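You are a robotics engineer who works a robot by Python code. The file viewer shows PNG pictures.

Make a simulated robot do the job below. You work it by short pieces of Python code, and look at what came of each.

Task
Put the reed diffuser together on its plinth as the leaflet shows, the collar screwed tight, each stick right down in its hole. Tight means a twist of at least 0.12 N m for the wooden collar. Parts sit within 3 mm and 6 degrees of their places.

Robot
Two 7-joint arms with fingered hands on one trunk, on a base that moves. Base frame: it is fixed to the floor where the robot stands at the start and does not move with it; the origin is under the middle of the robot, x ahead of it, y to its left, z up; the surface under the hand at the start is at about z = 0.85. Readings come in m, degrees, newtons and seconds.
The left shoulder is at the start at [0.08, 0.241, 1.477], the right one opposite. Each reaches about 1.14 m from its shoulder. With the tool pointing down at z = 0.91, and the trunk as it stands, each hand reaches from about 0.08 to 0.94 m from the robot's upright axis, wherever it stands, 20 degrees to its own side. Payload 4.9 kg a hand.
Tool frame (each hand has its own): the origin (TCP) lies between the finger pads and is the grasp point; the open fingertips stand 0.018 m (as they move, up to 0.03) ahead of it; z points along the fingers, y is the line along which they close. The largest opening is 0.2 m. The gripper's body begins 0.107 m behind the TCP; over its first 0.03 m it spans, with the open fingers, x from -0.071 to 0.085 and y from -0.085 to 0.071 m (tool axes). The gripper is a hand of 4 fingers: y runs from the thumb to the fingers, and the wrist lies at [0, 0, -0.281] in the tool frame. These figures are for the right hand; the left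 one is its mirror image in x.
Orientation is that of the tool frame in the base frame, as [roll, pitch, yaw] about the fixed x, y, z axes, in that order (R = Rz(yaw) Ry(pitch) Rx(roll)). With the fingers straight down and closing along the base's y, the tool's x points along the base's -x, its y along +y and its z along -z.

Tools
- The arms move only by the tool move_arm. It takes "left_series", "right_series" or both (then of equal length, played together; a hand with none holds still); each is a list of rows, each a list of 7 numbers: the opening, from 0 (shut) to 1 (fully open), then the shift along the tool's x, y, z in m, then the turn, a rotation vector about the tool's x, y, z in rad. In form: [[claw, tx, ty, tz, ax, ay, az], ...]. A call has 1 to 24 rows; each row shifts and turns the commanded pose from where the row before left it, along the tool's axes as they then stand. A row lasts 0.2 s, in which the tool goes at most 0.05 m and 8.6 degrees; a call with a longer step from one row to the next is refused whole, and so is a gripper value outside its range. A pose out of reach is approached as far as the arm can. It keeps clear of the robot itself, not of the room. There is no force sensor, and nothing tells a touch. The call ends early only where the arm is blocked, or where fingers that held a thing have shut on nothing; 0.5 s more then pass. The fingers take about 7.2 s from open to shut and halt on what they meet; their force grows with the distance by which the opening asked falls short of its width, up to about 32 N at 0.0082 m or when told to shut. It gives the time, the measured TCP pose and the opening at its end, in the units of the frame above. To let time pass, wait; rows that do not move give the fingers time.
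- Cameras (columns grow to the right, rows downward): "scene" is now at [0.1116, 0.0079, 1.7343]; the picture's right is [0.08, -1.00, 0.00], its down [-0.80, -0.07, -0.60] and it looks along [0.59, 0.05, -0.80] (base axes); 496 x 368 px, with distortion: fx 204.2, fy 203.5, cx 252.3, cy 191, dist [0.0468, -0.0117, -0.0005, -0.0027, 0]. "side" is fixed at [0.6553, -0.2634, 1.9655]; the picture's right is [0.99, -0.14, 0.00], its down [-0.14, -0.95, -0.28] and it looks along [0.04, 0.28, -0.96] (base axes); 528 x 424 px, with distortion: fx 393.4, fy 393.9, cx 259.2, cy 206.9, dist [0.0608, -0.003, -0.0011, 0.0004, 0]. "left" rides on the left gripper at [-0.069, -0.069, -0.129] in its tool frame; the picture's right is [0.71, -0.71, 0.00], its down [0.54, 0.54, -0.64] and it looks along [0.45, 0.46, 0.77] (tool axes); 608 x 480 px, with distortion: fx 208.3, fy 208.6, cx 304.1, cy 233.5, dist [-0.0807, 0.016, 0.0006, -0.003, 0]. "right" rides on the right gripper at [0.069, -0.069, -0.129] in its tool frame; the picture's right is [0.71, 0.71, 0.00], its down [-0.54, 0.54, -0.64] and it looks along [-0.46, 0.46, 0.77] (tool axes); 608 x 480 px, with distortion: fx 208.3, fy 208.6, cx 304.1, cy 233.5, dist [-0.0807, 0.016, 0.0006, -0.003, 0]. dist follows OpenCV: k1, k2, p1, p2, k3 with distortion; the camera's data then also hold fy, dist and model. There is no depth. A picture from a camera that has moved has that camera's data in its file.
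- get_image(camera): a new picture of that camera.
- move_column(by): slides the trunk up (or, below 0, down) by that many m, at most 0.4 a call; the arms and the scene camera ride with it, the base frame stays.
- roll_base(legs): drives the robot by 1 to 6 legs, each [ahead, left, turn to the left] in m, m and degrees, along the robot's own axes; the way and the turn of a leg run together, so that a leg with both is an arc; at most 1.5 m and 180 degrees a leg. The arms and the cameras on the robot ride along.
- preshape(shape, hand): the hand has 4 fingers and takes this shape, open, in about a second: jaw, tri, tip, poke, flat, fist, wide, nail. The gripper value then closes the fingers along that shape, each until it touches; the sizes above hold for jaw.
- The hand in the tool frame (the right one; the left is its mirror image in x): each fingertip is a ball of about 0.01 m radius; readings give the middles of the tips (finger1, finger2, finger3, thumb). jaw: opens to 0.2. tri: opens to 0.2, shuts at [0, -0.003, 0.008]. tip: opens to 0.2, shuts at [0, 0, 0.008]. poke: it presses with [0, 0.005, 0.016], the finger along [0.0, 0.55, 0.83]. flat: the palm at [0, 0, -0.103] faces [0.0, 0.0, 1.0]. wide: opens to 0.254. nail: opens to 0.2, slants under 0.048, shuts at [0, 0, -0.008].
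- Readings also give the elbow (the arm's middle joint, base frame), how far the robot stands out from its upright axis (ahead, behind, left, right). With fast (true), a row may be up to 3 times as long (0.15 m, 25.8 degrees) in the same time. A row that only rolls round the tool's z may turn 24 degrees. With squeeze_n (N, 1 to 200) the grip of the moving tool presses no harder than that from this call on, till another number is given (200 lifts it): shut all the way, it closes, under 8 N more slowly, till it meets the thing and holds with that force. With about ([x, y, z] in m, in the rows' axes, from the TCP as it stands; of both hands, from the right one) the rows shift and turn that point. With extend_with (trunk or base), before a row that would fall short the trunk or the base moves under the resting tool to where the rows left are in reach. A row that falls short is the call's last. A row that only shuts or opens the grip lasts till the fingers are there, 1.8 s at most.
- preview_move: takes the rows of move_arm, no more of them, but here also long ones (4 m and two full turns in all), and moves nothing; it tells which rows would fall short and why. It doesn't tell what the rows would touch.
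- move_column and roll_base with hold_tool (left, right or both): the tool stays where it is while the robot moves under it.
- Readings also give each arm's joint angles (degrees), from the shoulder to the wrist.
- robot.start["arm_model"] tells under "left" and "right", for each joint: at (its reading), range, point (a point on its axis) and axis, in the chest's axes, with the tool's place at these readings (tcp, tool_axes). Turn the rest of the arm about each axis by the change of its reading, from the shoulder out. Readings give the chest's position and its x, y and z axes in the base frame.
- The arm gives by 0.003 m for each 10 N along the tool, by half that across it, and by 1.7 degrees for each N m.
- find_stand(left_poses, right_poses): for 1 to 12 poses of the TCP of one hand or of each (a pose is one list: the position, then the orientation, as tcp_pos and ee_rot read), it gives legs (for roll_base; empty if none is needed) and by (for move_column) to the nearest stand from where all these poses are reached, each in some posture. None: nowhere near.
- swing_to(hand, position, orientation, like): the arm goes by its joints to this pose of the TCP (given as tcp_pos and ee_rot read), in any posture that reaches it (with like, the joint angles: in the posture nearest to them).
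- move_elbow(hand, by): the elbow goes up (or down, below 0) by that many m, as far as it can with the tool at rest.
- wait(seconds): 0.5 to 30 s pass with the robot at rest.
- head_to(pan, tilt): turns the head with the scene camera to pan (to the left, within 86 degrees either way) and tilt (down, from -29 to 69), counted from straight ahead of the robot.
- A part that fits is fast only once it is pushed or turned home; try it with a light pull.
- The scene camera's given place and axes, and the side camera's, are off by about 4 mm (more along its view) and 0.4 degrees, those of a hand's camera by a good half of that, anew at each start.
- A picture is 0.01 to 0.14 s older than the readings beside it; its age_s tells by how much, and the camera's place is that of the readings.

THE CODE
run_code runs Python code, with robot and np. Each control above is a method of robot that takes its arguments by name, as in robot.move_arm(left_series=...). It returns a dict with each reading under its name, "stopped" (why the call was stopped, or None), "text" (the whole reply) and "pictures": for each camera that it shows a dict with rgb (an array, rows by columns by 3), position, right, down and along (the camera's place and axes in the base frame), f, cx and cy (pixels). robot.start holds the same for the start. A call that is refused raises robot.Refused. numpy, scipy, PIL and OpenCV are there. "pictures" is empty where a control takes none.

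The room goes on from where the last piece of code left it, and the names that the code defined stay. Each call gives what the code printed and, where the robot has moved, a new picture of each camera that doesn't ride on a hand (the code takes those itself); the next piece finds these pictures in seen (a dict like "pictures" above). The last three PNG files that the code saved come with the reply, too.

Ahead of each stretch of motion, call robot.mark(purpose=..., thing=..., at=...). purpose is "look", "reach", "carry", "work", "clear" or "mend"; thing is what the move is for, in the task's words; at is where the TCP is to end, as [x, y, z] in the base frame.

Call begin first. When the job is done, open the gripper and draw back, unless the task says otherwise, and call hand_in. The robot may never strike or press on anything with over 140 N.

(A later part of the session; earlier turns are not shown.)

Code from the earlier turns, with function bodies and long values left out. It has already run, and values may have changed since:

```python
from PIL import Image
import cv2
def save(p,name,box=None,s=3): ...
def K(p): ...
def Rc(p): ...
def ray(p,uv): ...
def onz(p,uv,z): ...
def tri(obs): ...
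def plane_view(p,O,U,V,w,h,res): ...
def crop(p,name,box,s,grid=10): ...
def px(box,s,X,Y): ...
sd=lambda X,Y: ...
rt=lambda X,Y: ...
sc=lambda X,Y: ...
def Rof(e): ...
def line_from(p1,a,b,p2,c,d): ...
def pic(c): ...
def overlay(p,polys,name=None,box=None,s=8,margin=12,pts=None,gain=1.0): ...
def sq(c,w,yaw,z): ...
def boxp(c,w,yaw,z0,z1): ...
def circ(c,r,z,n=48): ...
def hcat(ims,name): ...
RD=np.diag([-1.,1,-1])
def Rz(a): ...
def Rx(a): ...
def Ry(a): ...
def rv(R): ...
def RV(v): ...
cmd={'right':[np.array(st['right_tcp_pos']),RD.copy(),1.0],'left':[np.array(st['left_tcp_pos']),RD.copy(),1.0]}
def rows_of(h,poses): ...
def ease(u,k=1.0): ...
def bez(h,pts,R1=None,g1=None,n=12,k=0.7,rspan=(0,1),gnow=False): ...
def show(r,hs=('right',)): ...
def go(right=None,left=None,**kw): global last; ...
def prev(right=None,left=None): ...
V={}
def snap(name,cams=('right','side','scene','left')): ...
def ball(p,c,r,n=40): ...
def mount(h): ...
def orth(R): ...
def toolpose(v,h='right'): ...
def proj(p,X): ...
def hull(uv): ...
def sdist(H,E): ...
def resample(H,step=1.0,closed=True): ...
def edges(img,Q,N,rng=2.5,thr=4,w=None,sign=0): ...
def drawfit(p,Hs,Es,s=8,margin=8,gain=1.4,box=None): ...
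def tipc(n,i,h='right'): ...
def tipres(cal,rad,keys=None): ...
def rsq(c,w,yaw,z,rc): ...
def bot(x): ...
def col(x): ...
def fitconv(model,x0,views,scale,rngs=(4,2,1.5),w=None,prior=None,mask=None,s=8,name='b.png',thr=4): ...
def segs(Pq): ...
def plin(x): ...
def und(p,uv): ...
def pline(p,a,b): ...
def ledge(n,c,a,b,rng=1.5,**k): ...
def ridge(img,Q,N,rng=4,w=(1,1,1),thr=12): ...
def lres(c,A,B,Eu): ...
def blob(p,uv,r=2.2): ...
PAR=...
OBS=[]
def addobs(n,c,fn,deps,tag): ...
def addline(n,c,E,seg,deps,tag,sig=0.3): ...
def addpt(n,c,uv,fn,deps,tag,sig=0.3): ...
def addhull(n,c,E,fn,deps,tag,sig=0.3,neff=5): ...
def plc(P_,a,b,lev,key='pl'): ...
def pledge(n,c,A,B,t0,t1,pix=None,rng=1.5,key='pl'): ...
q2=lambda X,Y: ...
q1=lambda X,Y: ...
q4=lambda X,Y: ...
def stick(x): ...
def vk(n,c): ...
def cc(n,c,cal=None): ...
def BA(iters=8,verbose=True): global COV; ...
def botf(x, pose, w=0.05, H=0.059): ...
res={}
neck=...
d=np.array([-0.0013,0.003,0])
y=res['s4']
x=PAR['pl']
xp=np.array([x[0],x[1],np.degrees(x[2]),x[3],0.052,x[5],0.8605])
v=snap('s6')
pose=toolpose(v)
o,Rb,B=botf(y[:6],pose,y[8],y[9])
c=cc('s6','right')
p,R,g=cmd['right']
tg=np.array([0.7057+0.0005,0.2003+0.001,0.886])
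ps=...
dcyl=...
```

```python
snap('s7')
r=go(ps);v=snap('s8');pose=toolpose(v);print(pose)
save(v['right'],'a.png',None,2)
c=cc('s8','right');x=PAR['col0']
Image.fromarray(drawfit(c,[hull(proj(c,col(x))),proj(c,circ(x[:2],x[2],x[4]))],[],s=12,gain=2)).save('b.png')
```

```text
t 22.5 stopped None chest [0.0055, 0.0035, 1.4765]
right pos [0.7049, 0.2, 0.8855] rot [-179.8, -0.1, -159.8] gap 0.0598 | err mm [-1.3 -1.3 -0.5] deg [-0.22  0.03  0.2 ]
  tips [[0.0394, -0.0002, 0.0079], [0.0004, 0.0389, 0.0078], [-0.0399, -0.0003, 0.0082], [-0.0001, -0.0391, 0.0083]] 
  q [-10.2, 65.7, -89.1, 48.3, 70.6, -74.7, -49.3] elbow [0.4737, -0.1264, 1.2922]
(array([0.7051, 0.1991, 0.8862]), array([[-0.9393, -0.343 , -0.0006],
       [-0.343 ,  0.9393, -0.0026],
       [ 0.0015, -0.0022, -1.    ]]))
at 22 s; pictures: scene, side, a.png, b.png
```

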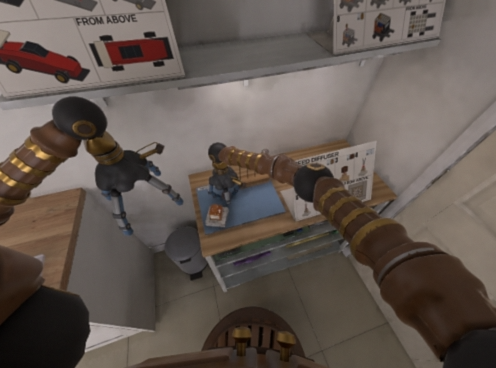

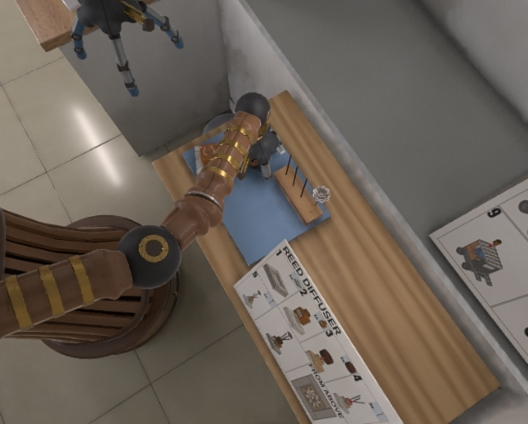

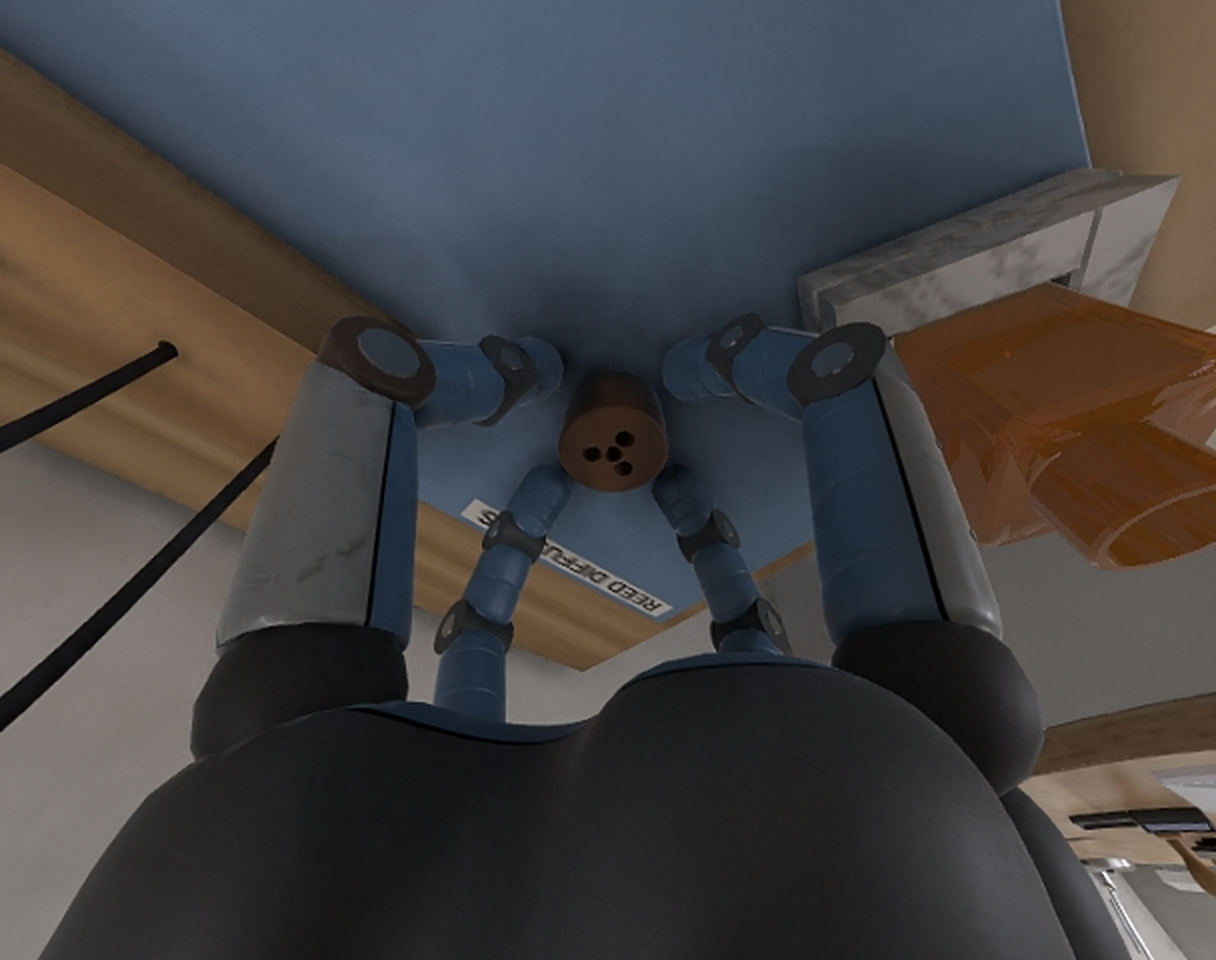

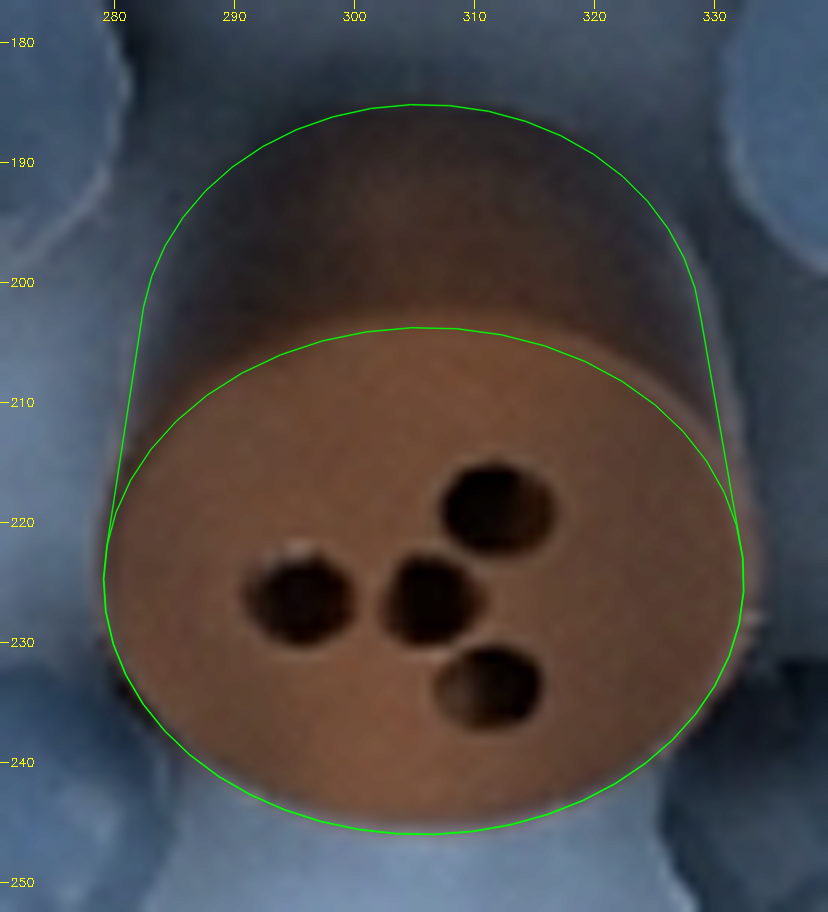

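```python
p,R,g=cmd['right']
r=go([(p,R,0.0)],squeeze_n=14);v=snap('s9')
assert 0.033<r['right_finger_gap']<0.044
robot.mark(purpose='carry',thing='wooden collar',at=[0.578,0.2217,0.968])
tg=np.array([0.5790,0.2230,0.996])
ps=bez('right',[p+[0,0,0.09],p+[-.02,0,0.16],tg+[0,0,0.04],tg],Rz(150)@RD,0.0,n=23,k=.5,rspan=(.12,1))
print(max(np.degrees(np.linalg.norm(a[4:])) for a in rows_of('right',ps)))
for q,Q,g in ps:
    cam=q+Q@np.array([.07,-.07,-.129])
    tips=[q+Q@np.array([a*.03,b*.03,.008]) for a,b in [(1,0),(0,1),(-1,0),(0,-1)]]
    kn=[q+Q@np.array([a*.078,b*.078,-.05]) for a,b in [(1,0),(0,1),(-1,0),(0,-1)]]
    print(q,'cam-reed',round(dcyl(cam,np.array([.792,.135]),.012,1.045),3),'kn-reed',round(min(dcyl(t,np.array([.792,.135]),.006,1.045) for t in kn),3),'tip-bottle',round(min(dcyl(t,np.array([.578,.2217]),.03,.958) for t in tips+kn),3))
prev(ps)
```

```text
t 24.1 stopped None chest [0.0055, 0.0036, 1.4765]
right pos [0.7046, 0.2, 0.8859] rot [-179.8, -0.1, -159.8] gap 0.037 | err mm [-1.6 -1.3 -0.1] deg [-0.22  0.03  0.2 ]
  tips [[0.0277, -0.0001, 0.0064], [0.0, 0.0301, 0.0079], [-0.0269, -0.0003, 0.008], [0.0, -0.0251, 0.008]] 
  q [-10.1, 65.7, -89.1, 48.5, 70.5, -74.7, -49.1] elbow [0.4749, -0.1296, 1.2935]
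8.025620717738724
[0.7061 0.2013 0.8947] cam-reed 0.107 kn-reed 0.043 tip-bottle 0.032
[0.7058 0.2013 0.9051] cam-reed 0.108 kn-reed 0.043 tip-bottle 0.032
[0.7051 0.2014 0.9168] cam-reed 0.108 kn-reed 0.044 tip-bottle 0.032
[0.7038 0.2015 0.9293] cam-reed 0.109 kn-reed 0.044 tip-bottle 0.036
[0.7017 0.2017 0.9424] cam-reed 0.104 kn-reed 0.038 tip-bottle 0.048
[0.6986 0.202  0.9556] cam-reed 0.101 kn-reed 0.033 tip-bottle 0.062
[0.6943 0.2026 0.9685] cam-reed 0.1 kn-reed 0.031 tip-bottle 0.056
[0.6887 0.2033 0.9807] cam-reed 0.1 kn-reed 0.031 tip-bottle 0.05
[0.6817 0.2044 0.9918] cam-reed 0.102 kn-reed 0.036 tip-bottle 0.045
[0.6735 0.2057 1.0015] cam-reed 0.105 kn-reed 0.045 tip-bottle 0.042
[0.664  0.2072 1.0095] cam-reed 0.108 kn-reed 0.057 tip-bottle 0.041
[0.6537 0.209  1.0158] cam-reed 0.111 kn-reed 0.072 tip-bottle 0.042
[0.6427 0.2109 1.0201] cam-reed 0.115 kn-reed 0.089 tip-bottle 0.044
[0.6316 0.2129 1.0226] cam-reed 0.119 kn-reed 0.106 tip-bottle 0.046
[0.6207 0.2149 1.0234] cam-reed 0.123 kn-reed 0.124 tip-bottle 0.047
[0.6106 0.2168 1.0225] cam-reed 0.128 kn-reed 0.14 tip-bottle 0.046
[0.6015 0.2186 1.0203] cam-reed 0.133 kn-reed 0.14 tip-bottle 0.044
[0.5939 0.2201 1.017 ] cam-reed 0.138 kn-reed 0.14 tip-bottle 0.041
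[0.5879 0.2212 1.013 ] cam-reed 0.144 kn-reed 0.14 tip-bottle 0.037
[0.5835 0.2221 1.0086] cam-reed 0.149 kn-reed 0.139 tip-bottle 0.032
[0.5808 0.2226 1.0041] cam-reed 0.154 kn-reed 0.139 tip-bottle 0.028
[0.5794 0.2229 0.9998] cam-reed 0.158 kn-reed 0.138 tip-bottle 0.023
[0.579 0.223 0.996] cam-reed 0.161 kn-reed 0.137 tip-bottle 0.02
every row is in reach
right fingertips at the last pose, as now bent (base frame): [[0.602, 0.208, 0.989], [0.563, 0.196, 0.988], [0.555, 0.235, 0.988], [0.591, 0.243, 0.988]]
at 24 s; pictures: scene, side
```

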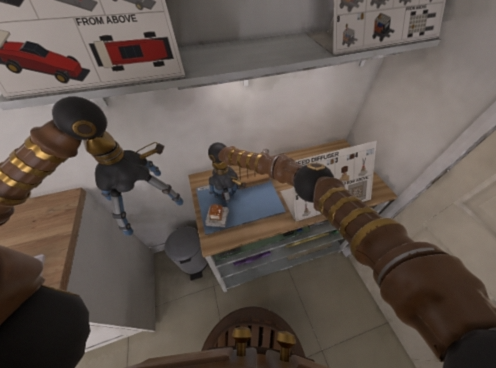

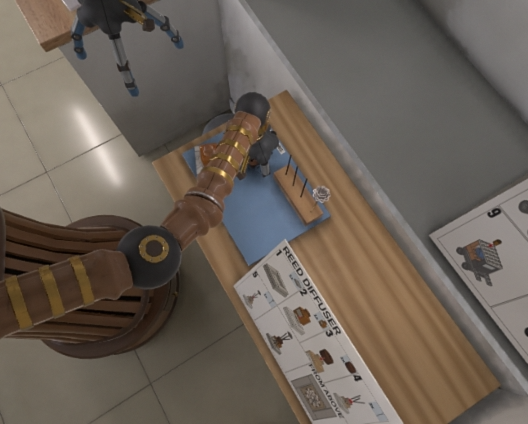

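```python
tg=np.array([0.5790,0.2230,0.996])-Rz(150)@np.array([0,0.0025,0])
ps=bez('right',[p+[0,0,0.09],p+[-.02,0,0.16],tg+[0,0,0.04],tg],Rz(150)@RD,0.0,n=23,k=.5,rspan=(.12,1))
r=go(ps);v=snap('s10');pose=toolpose(v);print(pose)
save(v['right'],'a.png',None,2)
c=cc('s10','right')
overlay(c,plin(xp)[:1]+boxp(xp[:2],.0505,xp[2],.8905,.936)+[circ(xp[:2],.0157,.9575),circ(xp[:2],.0157,.936)],'b.png',s=7,margin=25,gain=1.4)
```

```text
t 29.2 stopped None chest [0.0052, 0.0035, 1.4766]
right pos [0.5794, 0.225, 0.9954] rot [179.7, 0.1, -29.9] gap 0.0357 | err mm [-0.8 -0.2 -0.6] deg [-0.21  0.24  0.1 ]
  tips [[0.0277, -0.0001, 0.0064], [0.0003, 0.0291, 0.0074], [-0.0269, -0.0003, 0.008], [-0.0006, -0.026, 0.0085]] 
  q [-2.8, 75.8, -98.4, 81.5, 76.9, -79.8, -153.5] elbow [0.5097, -0.1806, 1.3612]
(array([0.578, 0.226, 0.994]), array([[ 0.8654, -0.501 , -0.0011],
       [-0.501 , -0.8654, -0.003 ],
       [ 0.0005,  0.0032, -1.    ]]))
at 29 s; pictures: scene, side, a.png, b.png
```

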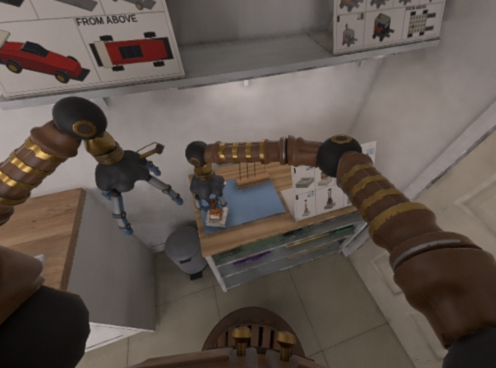

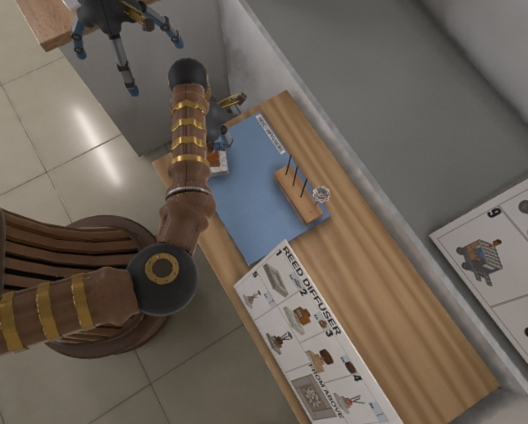

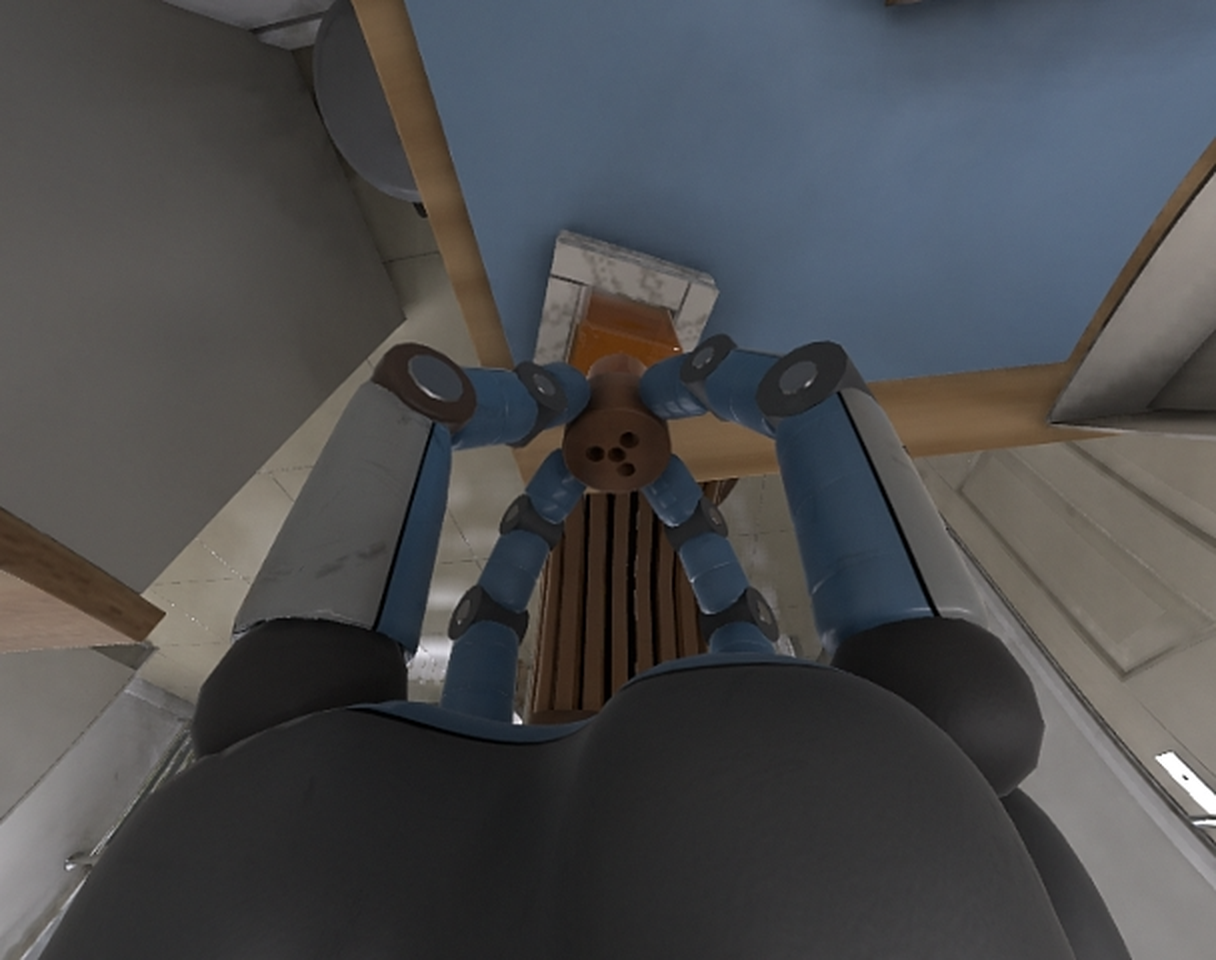

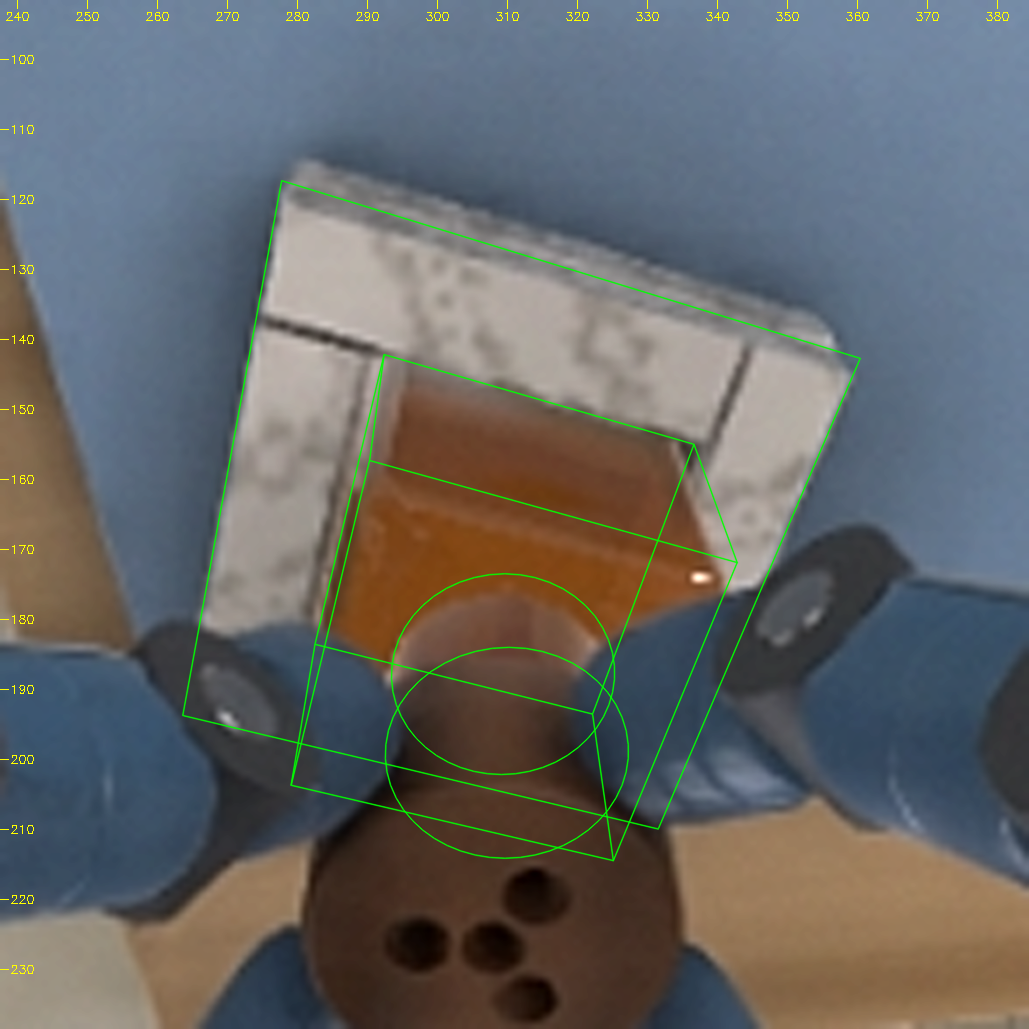

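```python
for n,v in V.items():
    c=v['right'];p_=np.array(v['rd']['right_tcp_pos']);R_=Rof(v['rd']['right_ee_rot']);p2,R2,_=v['cmd']['right']
    print(n,np.round(R_.T@(c['position']-p_)*1e3,1),np.round(np.degrees(rv(R_.T@Rc(c))),2),'|',np.round(R2.T@(c['position']-p2)*1e3,1),np.round(np.degrees(rv(R2.T@Rc(c))),2))
MT={h:mount(h) for h in ['left','right']}
Es={}
q10=lambda X,Y:px((238,92),7,X,Y)
Es['s10']=[pledge('s10','right',(1,1,'t'),(1,-1,'t'),0,0,[q10(300,201),q10(835,365)]),
 pledge('s10','right',(1,1,'t'),(-1,1,'t'),0,0,[q10(277,215),q10(203,620)]),
 pledge('s10','right',(1,-1,'t'),(-1,-1,'t'),0,0,[q10(848,390),q10(775,560)])]
for n in ['s5','s7']:
    Es[n]=[pledge(n,'right',(-1,-1,'t'),(1,-1,'t'),.25,.62,rng=2)]
n='s8';Es[n]=[pledge(n,'right',(-1,-1,'t'),(1,-1,'t'),.05,.8,rng=3),pledge(n,'right',(-1,-1,'t'),(-1,1,'t'),.03,.25,rng=4)]
uv=blob(V['s8']['right'],(306.3,226.5),4.3);print(uv);addpt('s8','right',uv,lambda P_:P_['col0'][[0,1,4]],['col0'],'hole')
for nm,a,b in [('r3',(80,177),(3,218)),('r2',(132,228),(4,352))]:
    p_=cc('s8','right');Q,N=resample(pline(p_,a,b),1,False);E,w=ridge(p_['rgb'],Q[3:-3],N[3:-3],11);print(len(E),np.median(w))
    print([np.median(lres(p_,*stick(PAR[k]),und(p_,E))) for k in ['r1','r2','r3']])
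    Es['s8'].append(E);globals()['E_'+nm]=E
BA()
x=PAR['pl'];xp=np.array([x[0],x[1],np.degrees(x[2]),x[3],0.052,x[5],0.8605])
for k in PAR:
    if k.startswith('v_'): print(k,np.round(PAR[k]*1e3,2))
hcat([drawfit(cc(n,'right'),[proj(cc(n,'right'),plin(xp)[0])],Es[n],s=3) for n in ['s7','s8','s10']],'a.png')
```

```text
s0 [  70.4  -69.8 -129.3] [-37.94 -15.86  43.05] | [  69.9  -69.6 -129.7] [-37.77 -15.72  43.1 ]
s1 [  70.1  -69.3 -129.1] [-37.8  -15.63  43.09] | [  70.3  -71.3 -129.8] [-37.84 -15.9   42.88]
s2 [  69.4  -69.4 -130. ] [-37.92 -15.6   43.03] | [  69.7  -71.1 -131.4] [-37.67 -15.83  43.04]
s3 [  69.4  -69.4 -130. ] [-37.95 -15.63  43.01] | [  69.9  -71.2 -131.2] [-37.7  -15.86  43.02]
s4 [  69.4  -68.6 -129.6] [-37.82 -15.76  43.14] | [  71.7  -70.5 -128.5] [-37.84 -15.92  43.3 ]
s5 [  69.1  -70.4 -129. ] [-37.88 -15.61  43.2 ] | [  71.3  -70.2 -129.9] [-37.61 -15.69  43.05]
s6 [  70.1  -70.2 -128.4] [-37.92 -15.61  43.21] | [  71.7  -71.1 -132.1] [-37.55 -15.72  43.04]
s7 [  70.3  -70.2 -129.6] [-37.95 -15.55  43.05] | [  70.7  -69.8 -130.3] [-37.68 -15.62  42.9 ]
s8 [  70.   -70.2 -130.2] [-37.95 -15.73  43.21] | [  71.2  -70.8 -130.1] [-37.74 -15.64  43.01]
s9 [  70.   -70.2 -130.2] [-37.95 -15.75  43.21] | [  71.5  -70.7 -130.5] [-37.74 -15.66  43.01]
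s10 [  67.9  -69.  -128.5] [-37.71 -15.68  43.25] | [  67.4  -69.2 -127.4] [-38.04 -15.63  43.17]
[306.4734 226.6316]
81 9.899999999999967
[np.float64(97.21896949003687), np.float64(1.143643156531443), np.float64(-86.86731465926752)]
172 9.999999999999964
[np.float64(0.6940217437953147), np.float64(-104.28515212489006), np.float64(-192.85663966153635)]
s0/ri/bot:1.0 s0/ri/pl:1.2 s10/ri/pl:1.0 s7/ri/pl:4.6
cal_right [-1.54 -0.09  2.38 -0.05  2.48 -0.38] +- [0.19 0.33 0.41 1.04 0.76 1.02]
rad [10.42] +- [0.17]
pl [576.66 221.18 -12.93  89.84  53.73 891.86 853.14 877.9 ] +- [   0.19    0.16    2.38    0.18 3064.68    0.54    1.82  779.56]
col0 [704.51 200.28  20.19 861.06 889.51] +- [0.33 0.44 0.32 1.19 0.75]
bot0 [   676.15    -19.72 -10050.26     51.      863.93    920.53] +- [  0.58   0.49 761.4    0.53   2.11   1.36]
r1 [788.11 135.29 792.2  135.59] +- [0.7  0.62 0.55 0.35]
r2 [803.24  99.42 802.7  101.75] +- [0.59 0.37 0.47 0.33]
r3 [818.85  62.76 819.96  65.66] +- [0.61 0.38 0.56 0.39]
fl [840.3   14.52 844.65  14.42] +- [1.16 0.66 1.54 1.59]
v_s0_right [-0.11  0.19  0.14 -0.31 -0.16  0.12]
v_s1_right [ 0.05  0.24  0.07 -0.34  0.26  0.02]
v_s2_right [ 0.18 -0.19 -0.08  0.28  0.32 -0.34]
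v_s4_right [-0.18 -0.13 -0.09  0.15 -0.35  0.11]
v_s10_right [ 0.07 -0.13 -0.12  0.24  0.11  0.06]
v_s5_right [-0.07 -0.07 -0.04  0.08 -0.08 -0.02]
v_s7_right [ 0.01  0.01  0.   -0.01  0.02 -0.01]
v_s8_right [ 0.04  0.07  0.12 -0.08 -0.07  0.06]
at 29 s; pictures: a.png
```

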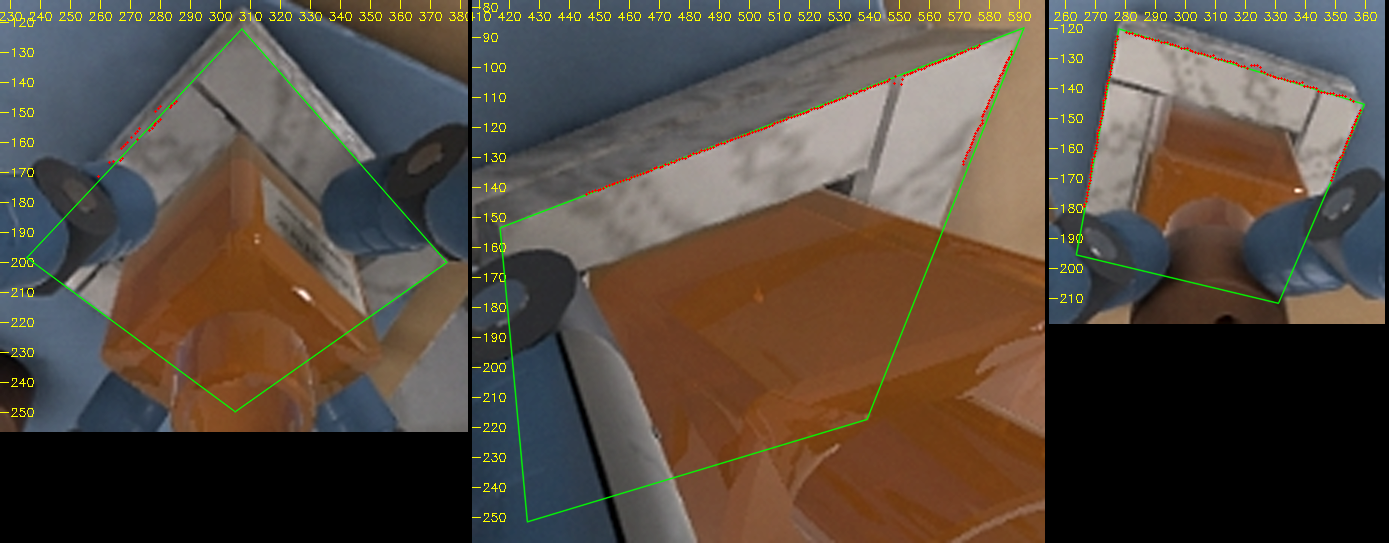

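```python
import inspect
OBS[:]=[o for o in OBS if not(o[0]=='s7')]
addline('s8','right',E_r3,lambda P_:stick(P_['r2']),['r2'],'r2',0.4);addline('s8','right',E_r2,lambda P_:stick(P_['r1']),['r1'],'r1',0.4)
class PD(dict):
    def __setitem__(s,k,v):
        if k.startswith('v_'): v=(v[0],np.array([VS[0]]*3+[VS[1]]*3))
        dict.__setitem__(s,k,v)
VS=[0.0005,0.001];PRI=PD()
BA()
for k in PAR:
    if k.startswith('v_'): print(k,np.round(PAR[k]*1e3,2))
x=PAR['pl'];xp=np.array([x[0],x[1],np.degrees(x[2]),x[3],0.052,x[5],0.8605])
def toolc(n,h='right'):
    c=cc(n,h,PAR.get(vk(n,h),np.zeros(6)));R=Rc(c)@MT[h][1].T;return c['position']-R@MT[h][0],R
def holefit(c,uv,r=4.5):
    uv=np.array(uv,float);t=np.linspace(0,2*np.pi,33)[:-1];H=uv+np.c_[np.cos(t)*r,np.sin(t)*r*.82]
    for it in range(3):
        Q,N=resample(H,.7);E=edges(c['rgb'],Q,N,1.5,w=(.8,.5,.3),thr=2)
        (cx,cy),(a,b),an=cv2.fitEllipse(E.astype(np.float32));an=np.radians(an)
        H=np.array([cx,cy])+np.c_[np.cos(t)*a/2,np.sin(t)*b/2]@np.array([[np.cos(an),np.sin(an)],[-np.sin(an),np.cos(an)]])
    return np.array([cx,cy]),E,H
HO={}
ims=[]
for n,off in [('s8',(0,0)),('s9',(1.6,0.4)),('s10',(1.6,0.4))]:
    c=cc(n,'right');p_,R_=toolc(n)
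    z=PAR['col0'][4] if n!='s10' else p_[2]+dz
    if n=='s9': dz=z-p_[2]
    hs=[holefit(c,np.array(u)+off) for u in [(306.4,226.6),(295.4,226.4),(312,219),(311.2,233.8)]];HO[n]=hs
    X=[onz(c,h[0],z) for h in hs]
    print(n,'centre',X[0],'mean',np.mean(X[1:],0),'in tool',R_.T@(np.mean(X,0)-p_)*1e3)
    for h,x_ in zip(hs,X): print('   r',round(np.linalg.norm(x_-X[0])*1e3,2),'az',round(np.degrees(np.arctan2(*(x_-X[0])[1::-1])),1),'hole radius',round(np.mean([np.linalg.norm(onz(c,e,z)-x_) for e in h[1]])*1e3,2))
    m=np.mean(X,0)
    ims.append(drawfit(c,[h[2] for h in hs]+[proj(c,circ(m,0.021,z-.001)),proj(c,circ(m,0.021,z-.028))],[h[1] for h in hs],s=8,gain=2))
hcat(ims,'a.png')
c=cc('s8','right');overlay(c,plin(xp)[:1]+boxp(xp[:2],.050,xp[2],xp[5],xp[5]+.045)+[circ(xp[:2],.0155,xp[5]+.067),circ(xp[:2],.0155,xp[5]+.047)],'b.png',s=4,margin=25,gain=1.4)
```

```text
s0/ri/bot:1.1
cal_right [-1.53 -0.12  2.75  0.89  2.37 -0.19] +- [0.29 0.41 0.53 1.42 1.18 1.39]
rad [10.41] +- [0.18]
pl [576.83 221.08 -12.71  89.83  53.62 891.49 851.85 877.51] +- [   0.33    0.32    2.62    0.22 3064.45    0.76    2.18  780.48]
col0 [704.37 199.94  20.18 861.18 889.43] +- [0.43 0.53 0.32 1.3  0.9 ]
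bot0 [   676.26    -19.53 -10106.41     51.02    863.24    920.02] +- [  0.62   0.56 761.47   0.54   2.21   1.46]
r1 [788.   135.11 792.12 135.26] +- [0.7  0.49 0.61 0.42]
r2 [803.01  99.12 802.55 101.5 ] +- [0.63 0.41 0.54 0.42]
r3 [818.54  62.48 819.75  65.47] +- [0.66 0.47 0.61 0.47]
fl [840.03  14.24 844.49  14.19] +- [1.19 0.72 1.56 1.62]
v_s0_right [-0.18  0.38  0.21 -0.47  0.14  0.13]
v_s1_right [-0.02  0.49  0.22 -0.26  0.38 -0.07]
v_s2_right [ 0.37 -0.23  0.04  0.19  0.17 -0.37]
v_s4_right [-0.37 -0.18 -0.23 -0.06 -0.62  0.52]
v_s10_right [ 0.21 -0.25 -0.35  0.34  0.19  0.15]
v_s5_right [-0.17 -0.16 -0.08  0.13 -0.12 -0.03]
v_s7_right [ 0.01  0.01  0.   -0.01  0.02 -0.01]
v_s8_right [ 0.1  -0.08  0.31  0.19  0.01 -0.33]
s8 centre [0.7045 0.2001 0.8894] mean [0.7046 0.2    0.8894] in tool [ 0.2025  0.521  -3.3391]
   r 0.0 az 0.0 hole radius 3.34
   r 8.11 az -24.9 hole radius 3.41
   r 8.16 az -144.7 hole radius 3.5
   r 7.99 az 93.3 hole radius 3.56
s9 centre [0.7034 0.2018 0.8894] mean [0.7034 0.2019 0.8894] in tool [ 0.3252  2.7155 -2.6371]
   r 0.0 az 0.0 hole radius 3.45
   r 7.95 az -26.4 hole radius 3.28
   r 8.13 az -148.7 hole radius 3.52
   r 8.31 az 90.8 hole radius 3.59
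s10 centre [0.5778 0.2236 0.9968] mean [0.5778 0.2235 0.9968] in tool [ 0.4944  1.9862 -2.6242]
   r 0.0 az 0.0 hole radius 3.44
   r 8.15 az 101.6 hole radius 3.6
   r 8.23 az -18.8 hole radius 3.6
   r 8.36 az -137.8 hole radius 3.46
at 29 s; pictures: a.png, b.png
```

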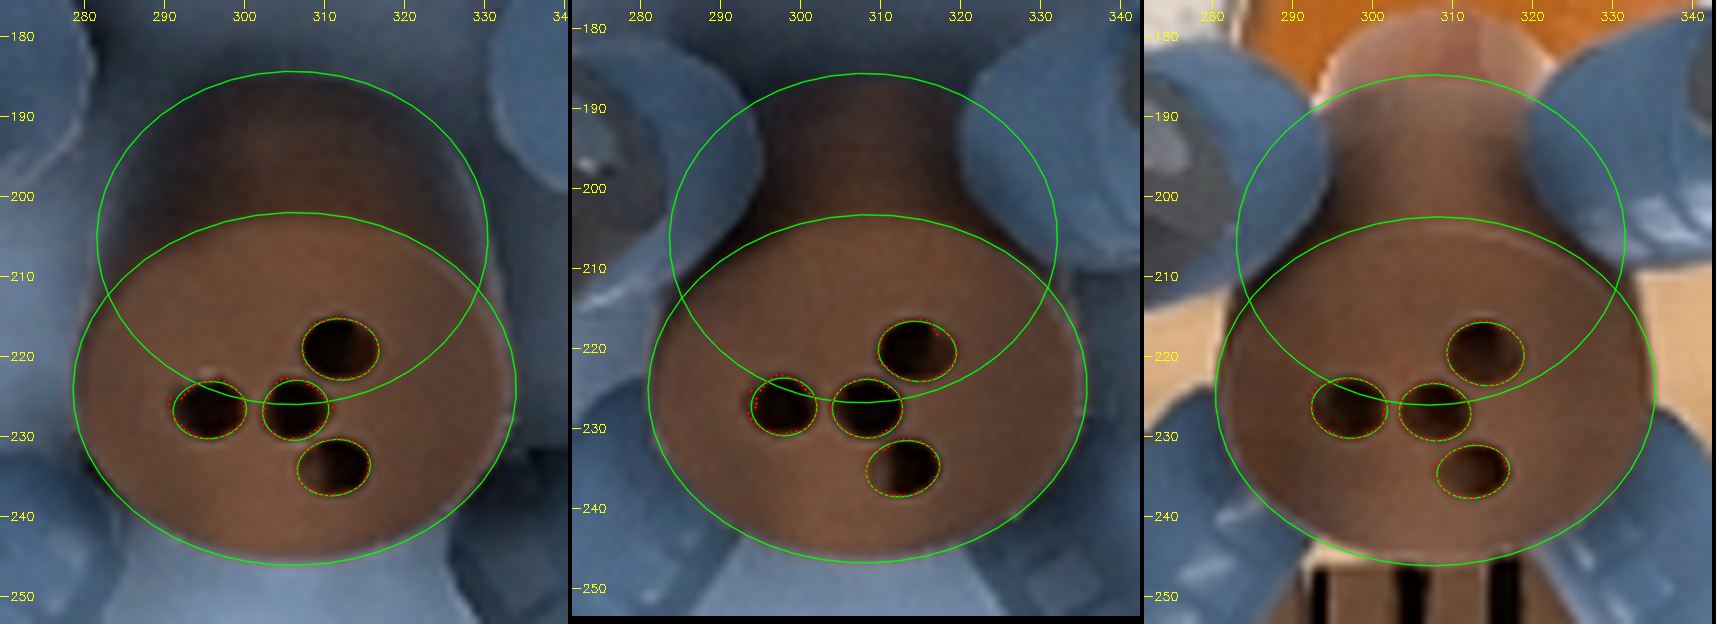

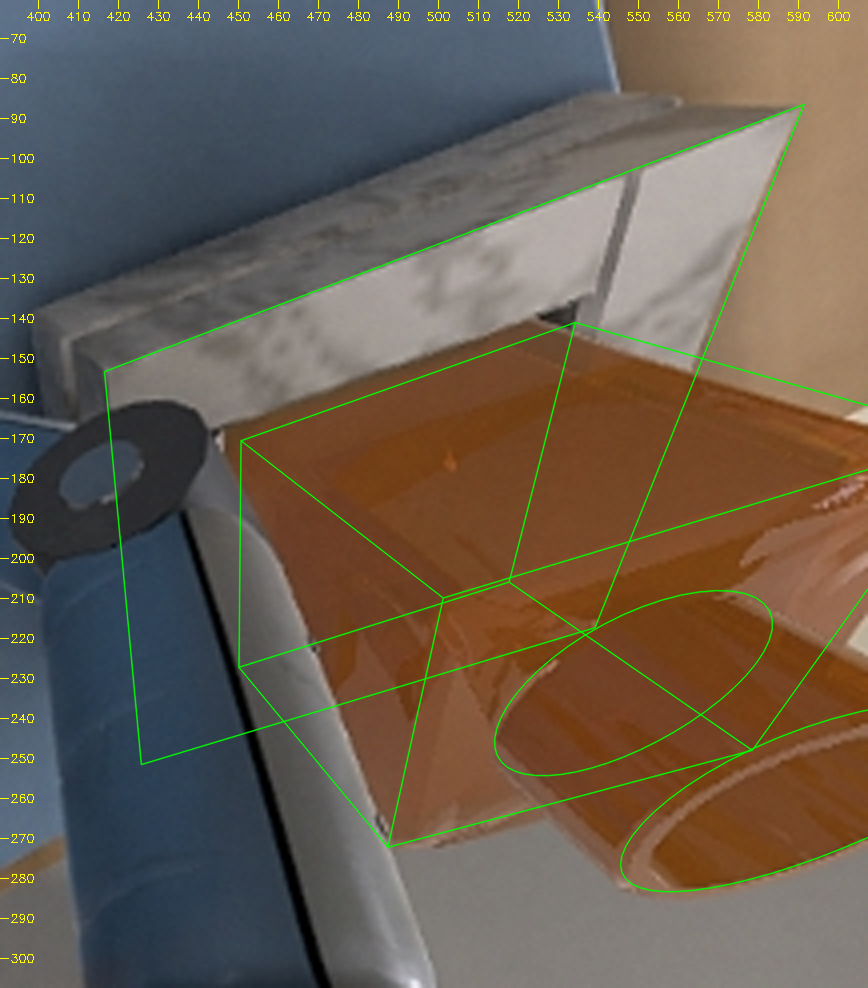

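```python
def chk(n):
    v=snap(n);p_,R_=toolpose(v);print('camtool',p_,'err',np.round((p_-cmd['right'][0])*1e3,1),np.round(np.degrees(rv(R_@cmd['right'][1].T)),2))
    return cc(n,'right')
HP=[h[0] for h in HO['s10']]
def colchk(n,name='a.png'):
    global HP
    c=chk(n);hs=[holefit(c,u) for u in HP];HP=[h[0] for h in hs];HO[n]=hs
    p_,R_=toolc(n);X=[onz(c,h[0],p_[2]+dz) for h in hs];m=np.mean(X,0)
    T=[R_.T@(x_-m) for x_ in X[1:]]
    print('holes px',np.round(np.mean(HP,0),2),'centre',m,'az in tool',np.round([np.degrees(np.arctan2(t[1],t[0])) for t in T],1))
    im=drawfit(c,[h[2] for h in hs]+[proj(c,plin(xp)[0])],[],s=5,gain=1.5,margin=15)
    if name: Image.fromarray(im).save(name)
    return im
print(np.mean(HP,0))
p,R,g=cmd['right'];d=np.array([-0.0007,-0.0022,0])
r=go(bez('right',[p+d+[0,0,-.002],p+d+[0,0,-.007],p+d+[0,0,-.016]],n=6))
colchk('s11');
```

```text
[307.9266 226.8876]
t 30.9 stopped None chest [0.0054, 0.0043, 1.4769]
right pos [0.5777, 0.2218, 0.9832] rot [-179.9, 0.1, -30.1] gap 0.0363 | err mm [-1.8 -1.2  3.2] deg [ 0.14  0.04 -0.1 ]
  tips [[0.0277, -0.0001, 0.0064], [0.0003, 0.0291, 0.0074], [-0.0269, -0.0003, 0.008], [-0.0002, -0.0248, 0.0073]] 
  q [-2.3, 74.7, -98.8, 81.6, 75.8, -79.0, -153.5] elbow [0.5073, -0.1806, 1.3534]
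camtool [0.5782 0.2228 0.9827] err [-1.4 -0.1  2.7] [ 0.22  0.05 -0.1 ]
holes px [308.45 227.54] centre [0.5771 0.2203 0.9854] az in tool [-132.9  -12.   108.4]
at 31 s; pictures: scene, side, a.png
```

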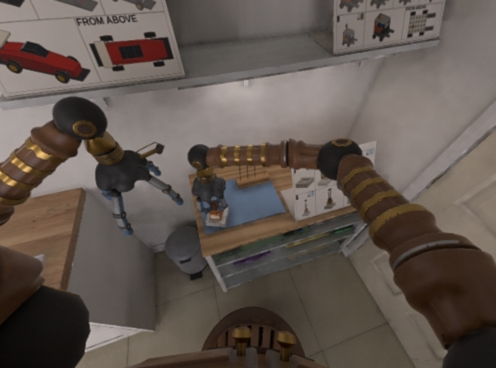

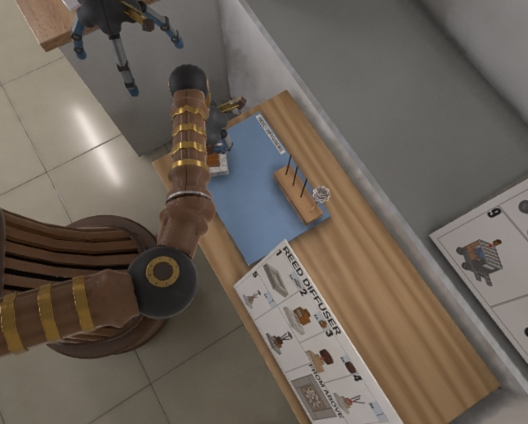

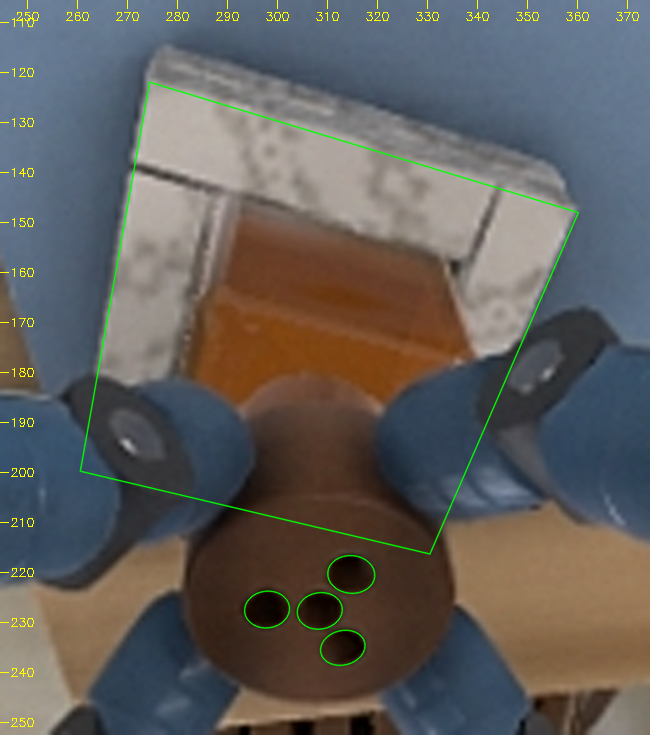

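```python
PAR['nk']=np.array([0.5768,0.2211,0.0155,0.9585,0.9385])
def addcirc(n,c,E,fn,deps,tag,sig=0.3): addhull(n,c,E,lambda P_,cam:circ(*fn(P_))[:-1],deps,tag,sig,4)
def cedge(n,c,C,mask,rng=2.5,**k):
    p_=cc(n,c);Q,N=resample(hull(proj(p_,circ(*C)[:-1])));m=mask(Q,N);return edges(p_['rgb'],Q[m],N[m],rng,**k)
top=lambda P_:(P_['nk'][:2],P_['nk'][2],P_['nk'][3]);base=lambda P_:(P_['nk'][:2],P_['nk'][2],P_['nk'][4])
EN={}
EN['s7']=cedge('s7','right',top(PAR),lambda Q,N:N[:,1]>.3,4,w=(-.7,0,.7),thr=1.5)
EN['s8']=cedge('s8','right',top(PAR),lambda Q,N:(N[:,1]>.5)&(Q[:,0]<602)&(Q[:,0]>552),4,w=(-.3,.4,.8),thr=1.5)
EN['s10']=cedge('s10','right',base(PAR),lambda Q,N:(N[:,1]<-.3),3,w=(.3,.5,.8),thr=1.5)
hcat([drawfit(cc(n,'right'),[proj(cc(n,'right'),circ(*top(PAR))),proj(cc(n,'right'),circ(*base(PAR)))],[EN[n]],s=6) for n in EN],'a.png')
overlay(cc('s7','right'),plin(xp)[:1]+boxp(xp[:2],.050,xp[2],xp[5],xp[5]+.045),'b.png',s=7,margin=10,gain=1.4)
overlay(cc('s11','right'),plin(xp)[:2]+boxp(xp[:2],.050,xp[2],xp[5],xp[5]+.045),'c.png',s=9,margin=10,gain=1.4)
```

```text
at 31 s; pictures: a.png, b.png, c.png
```

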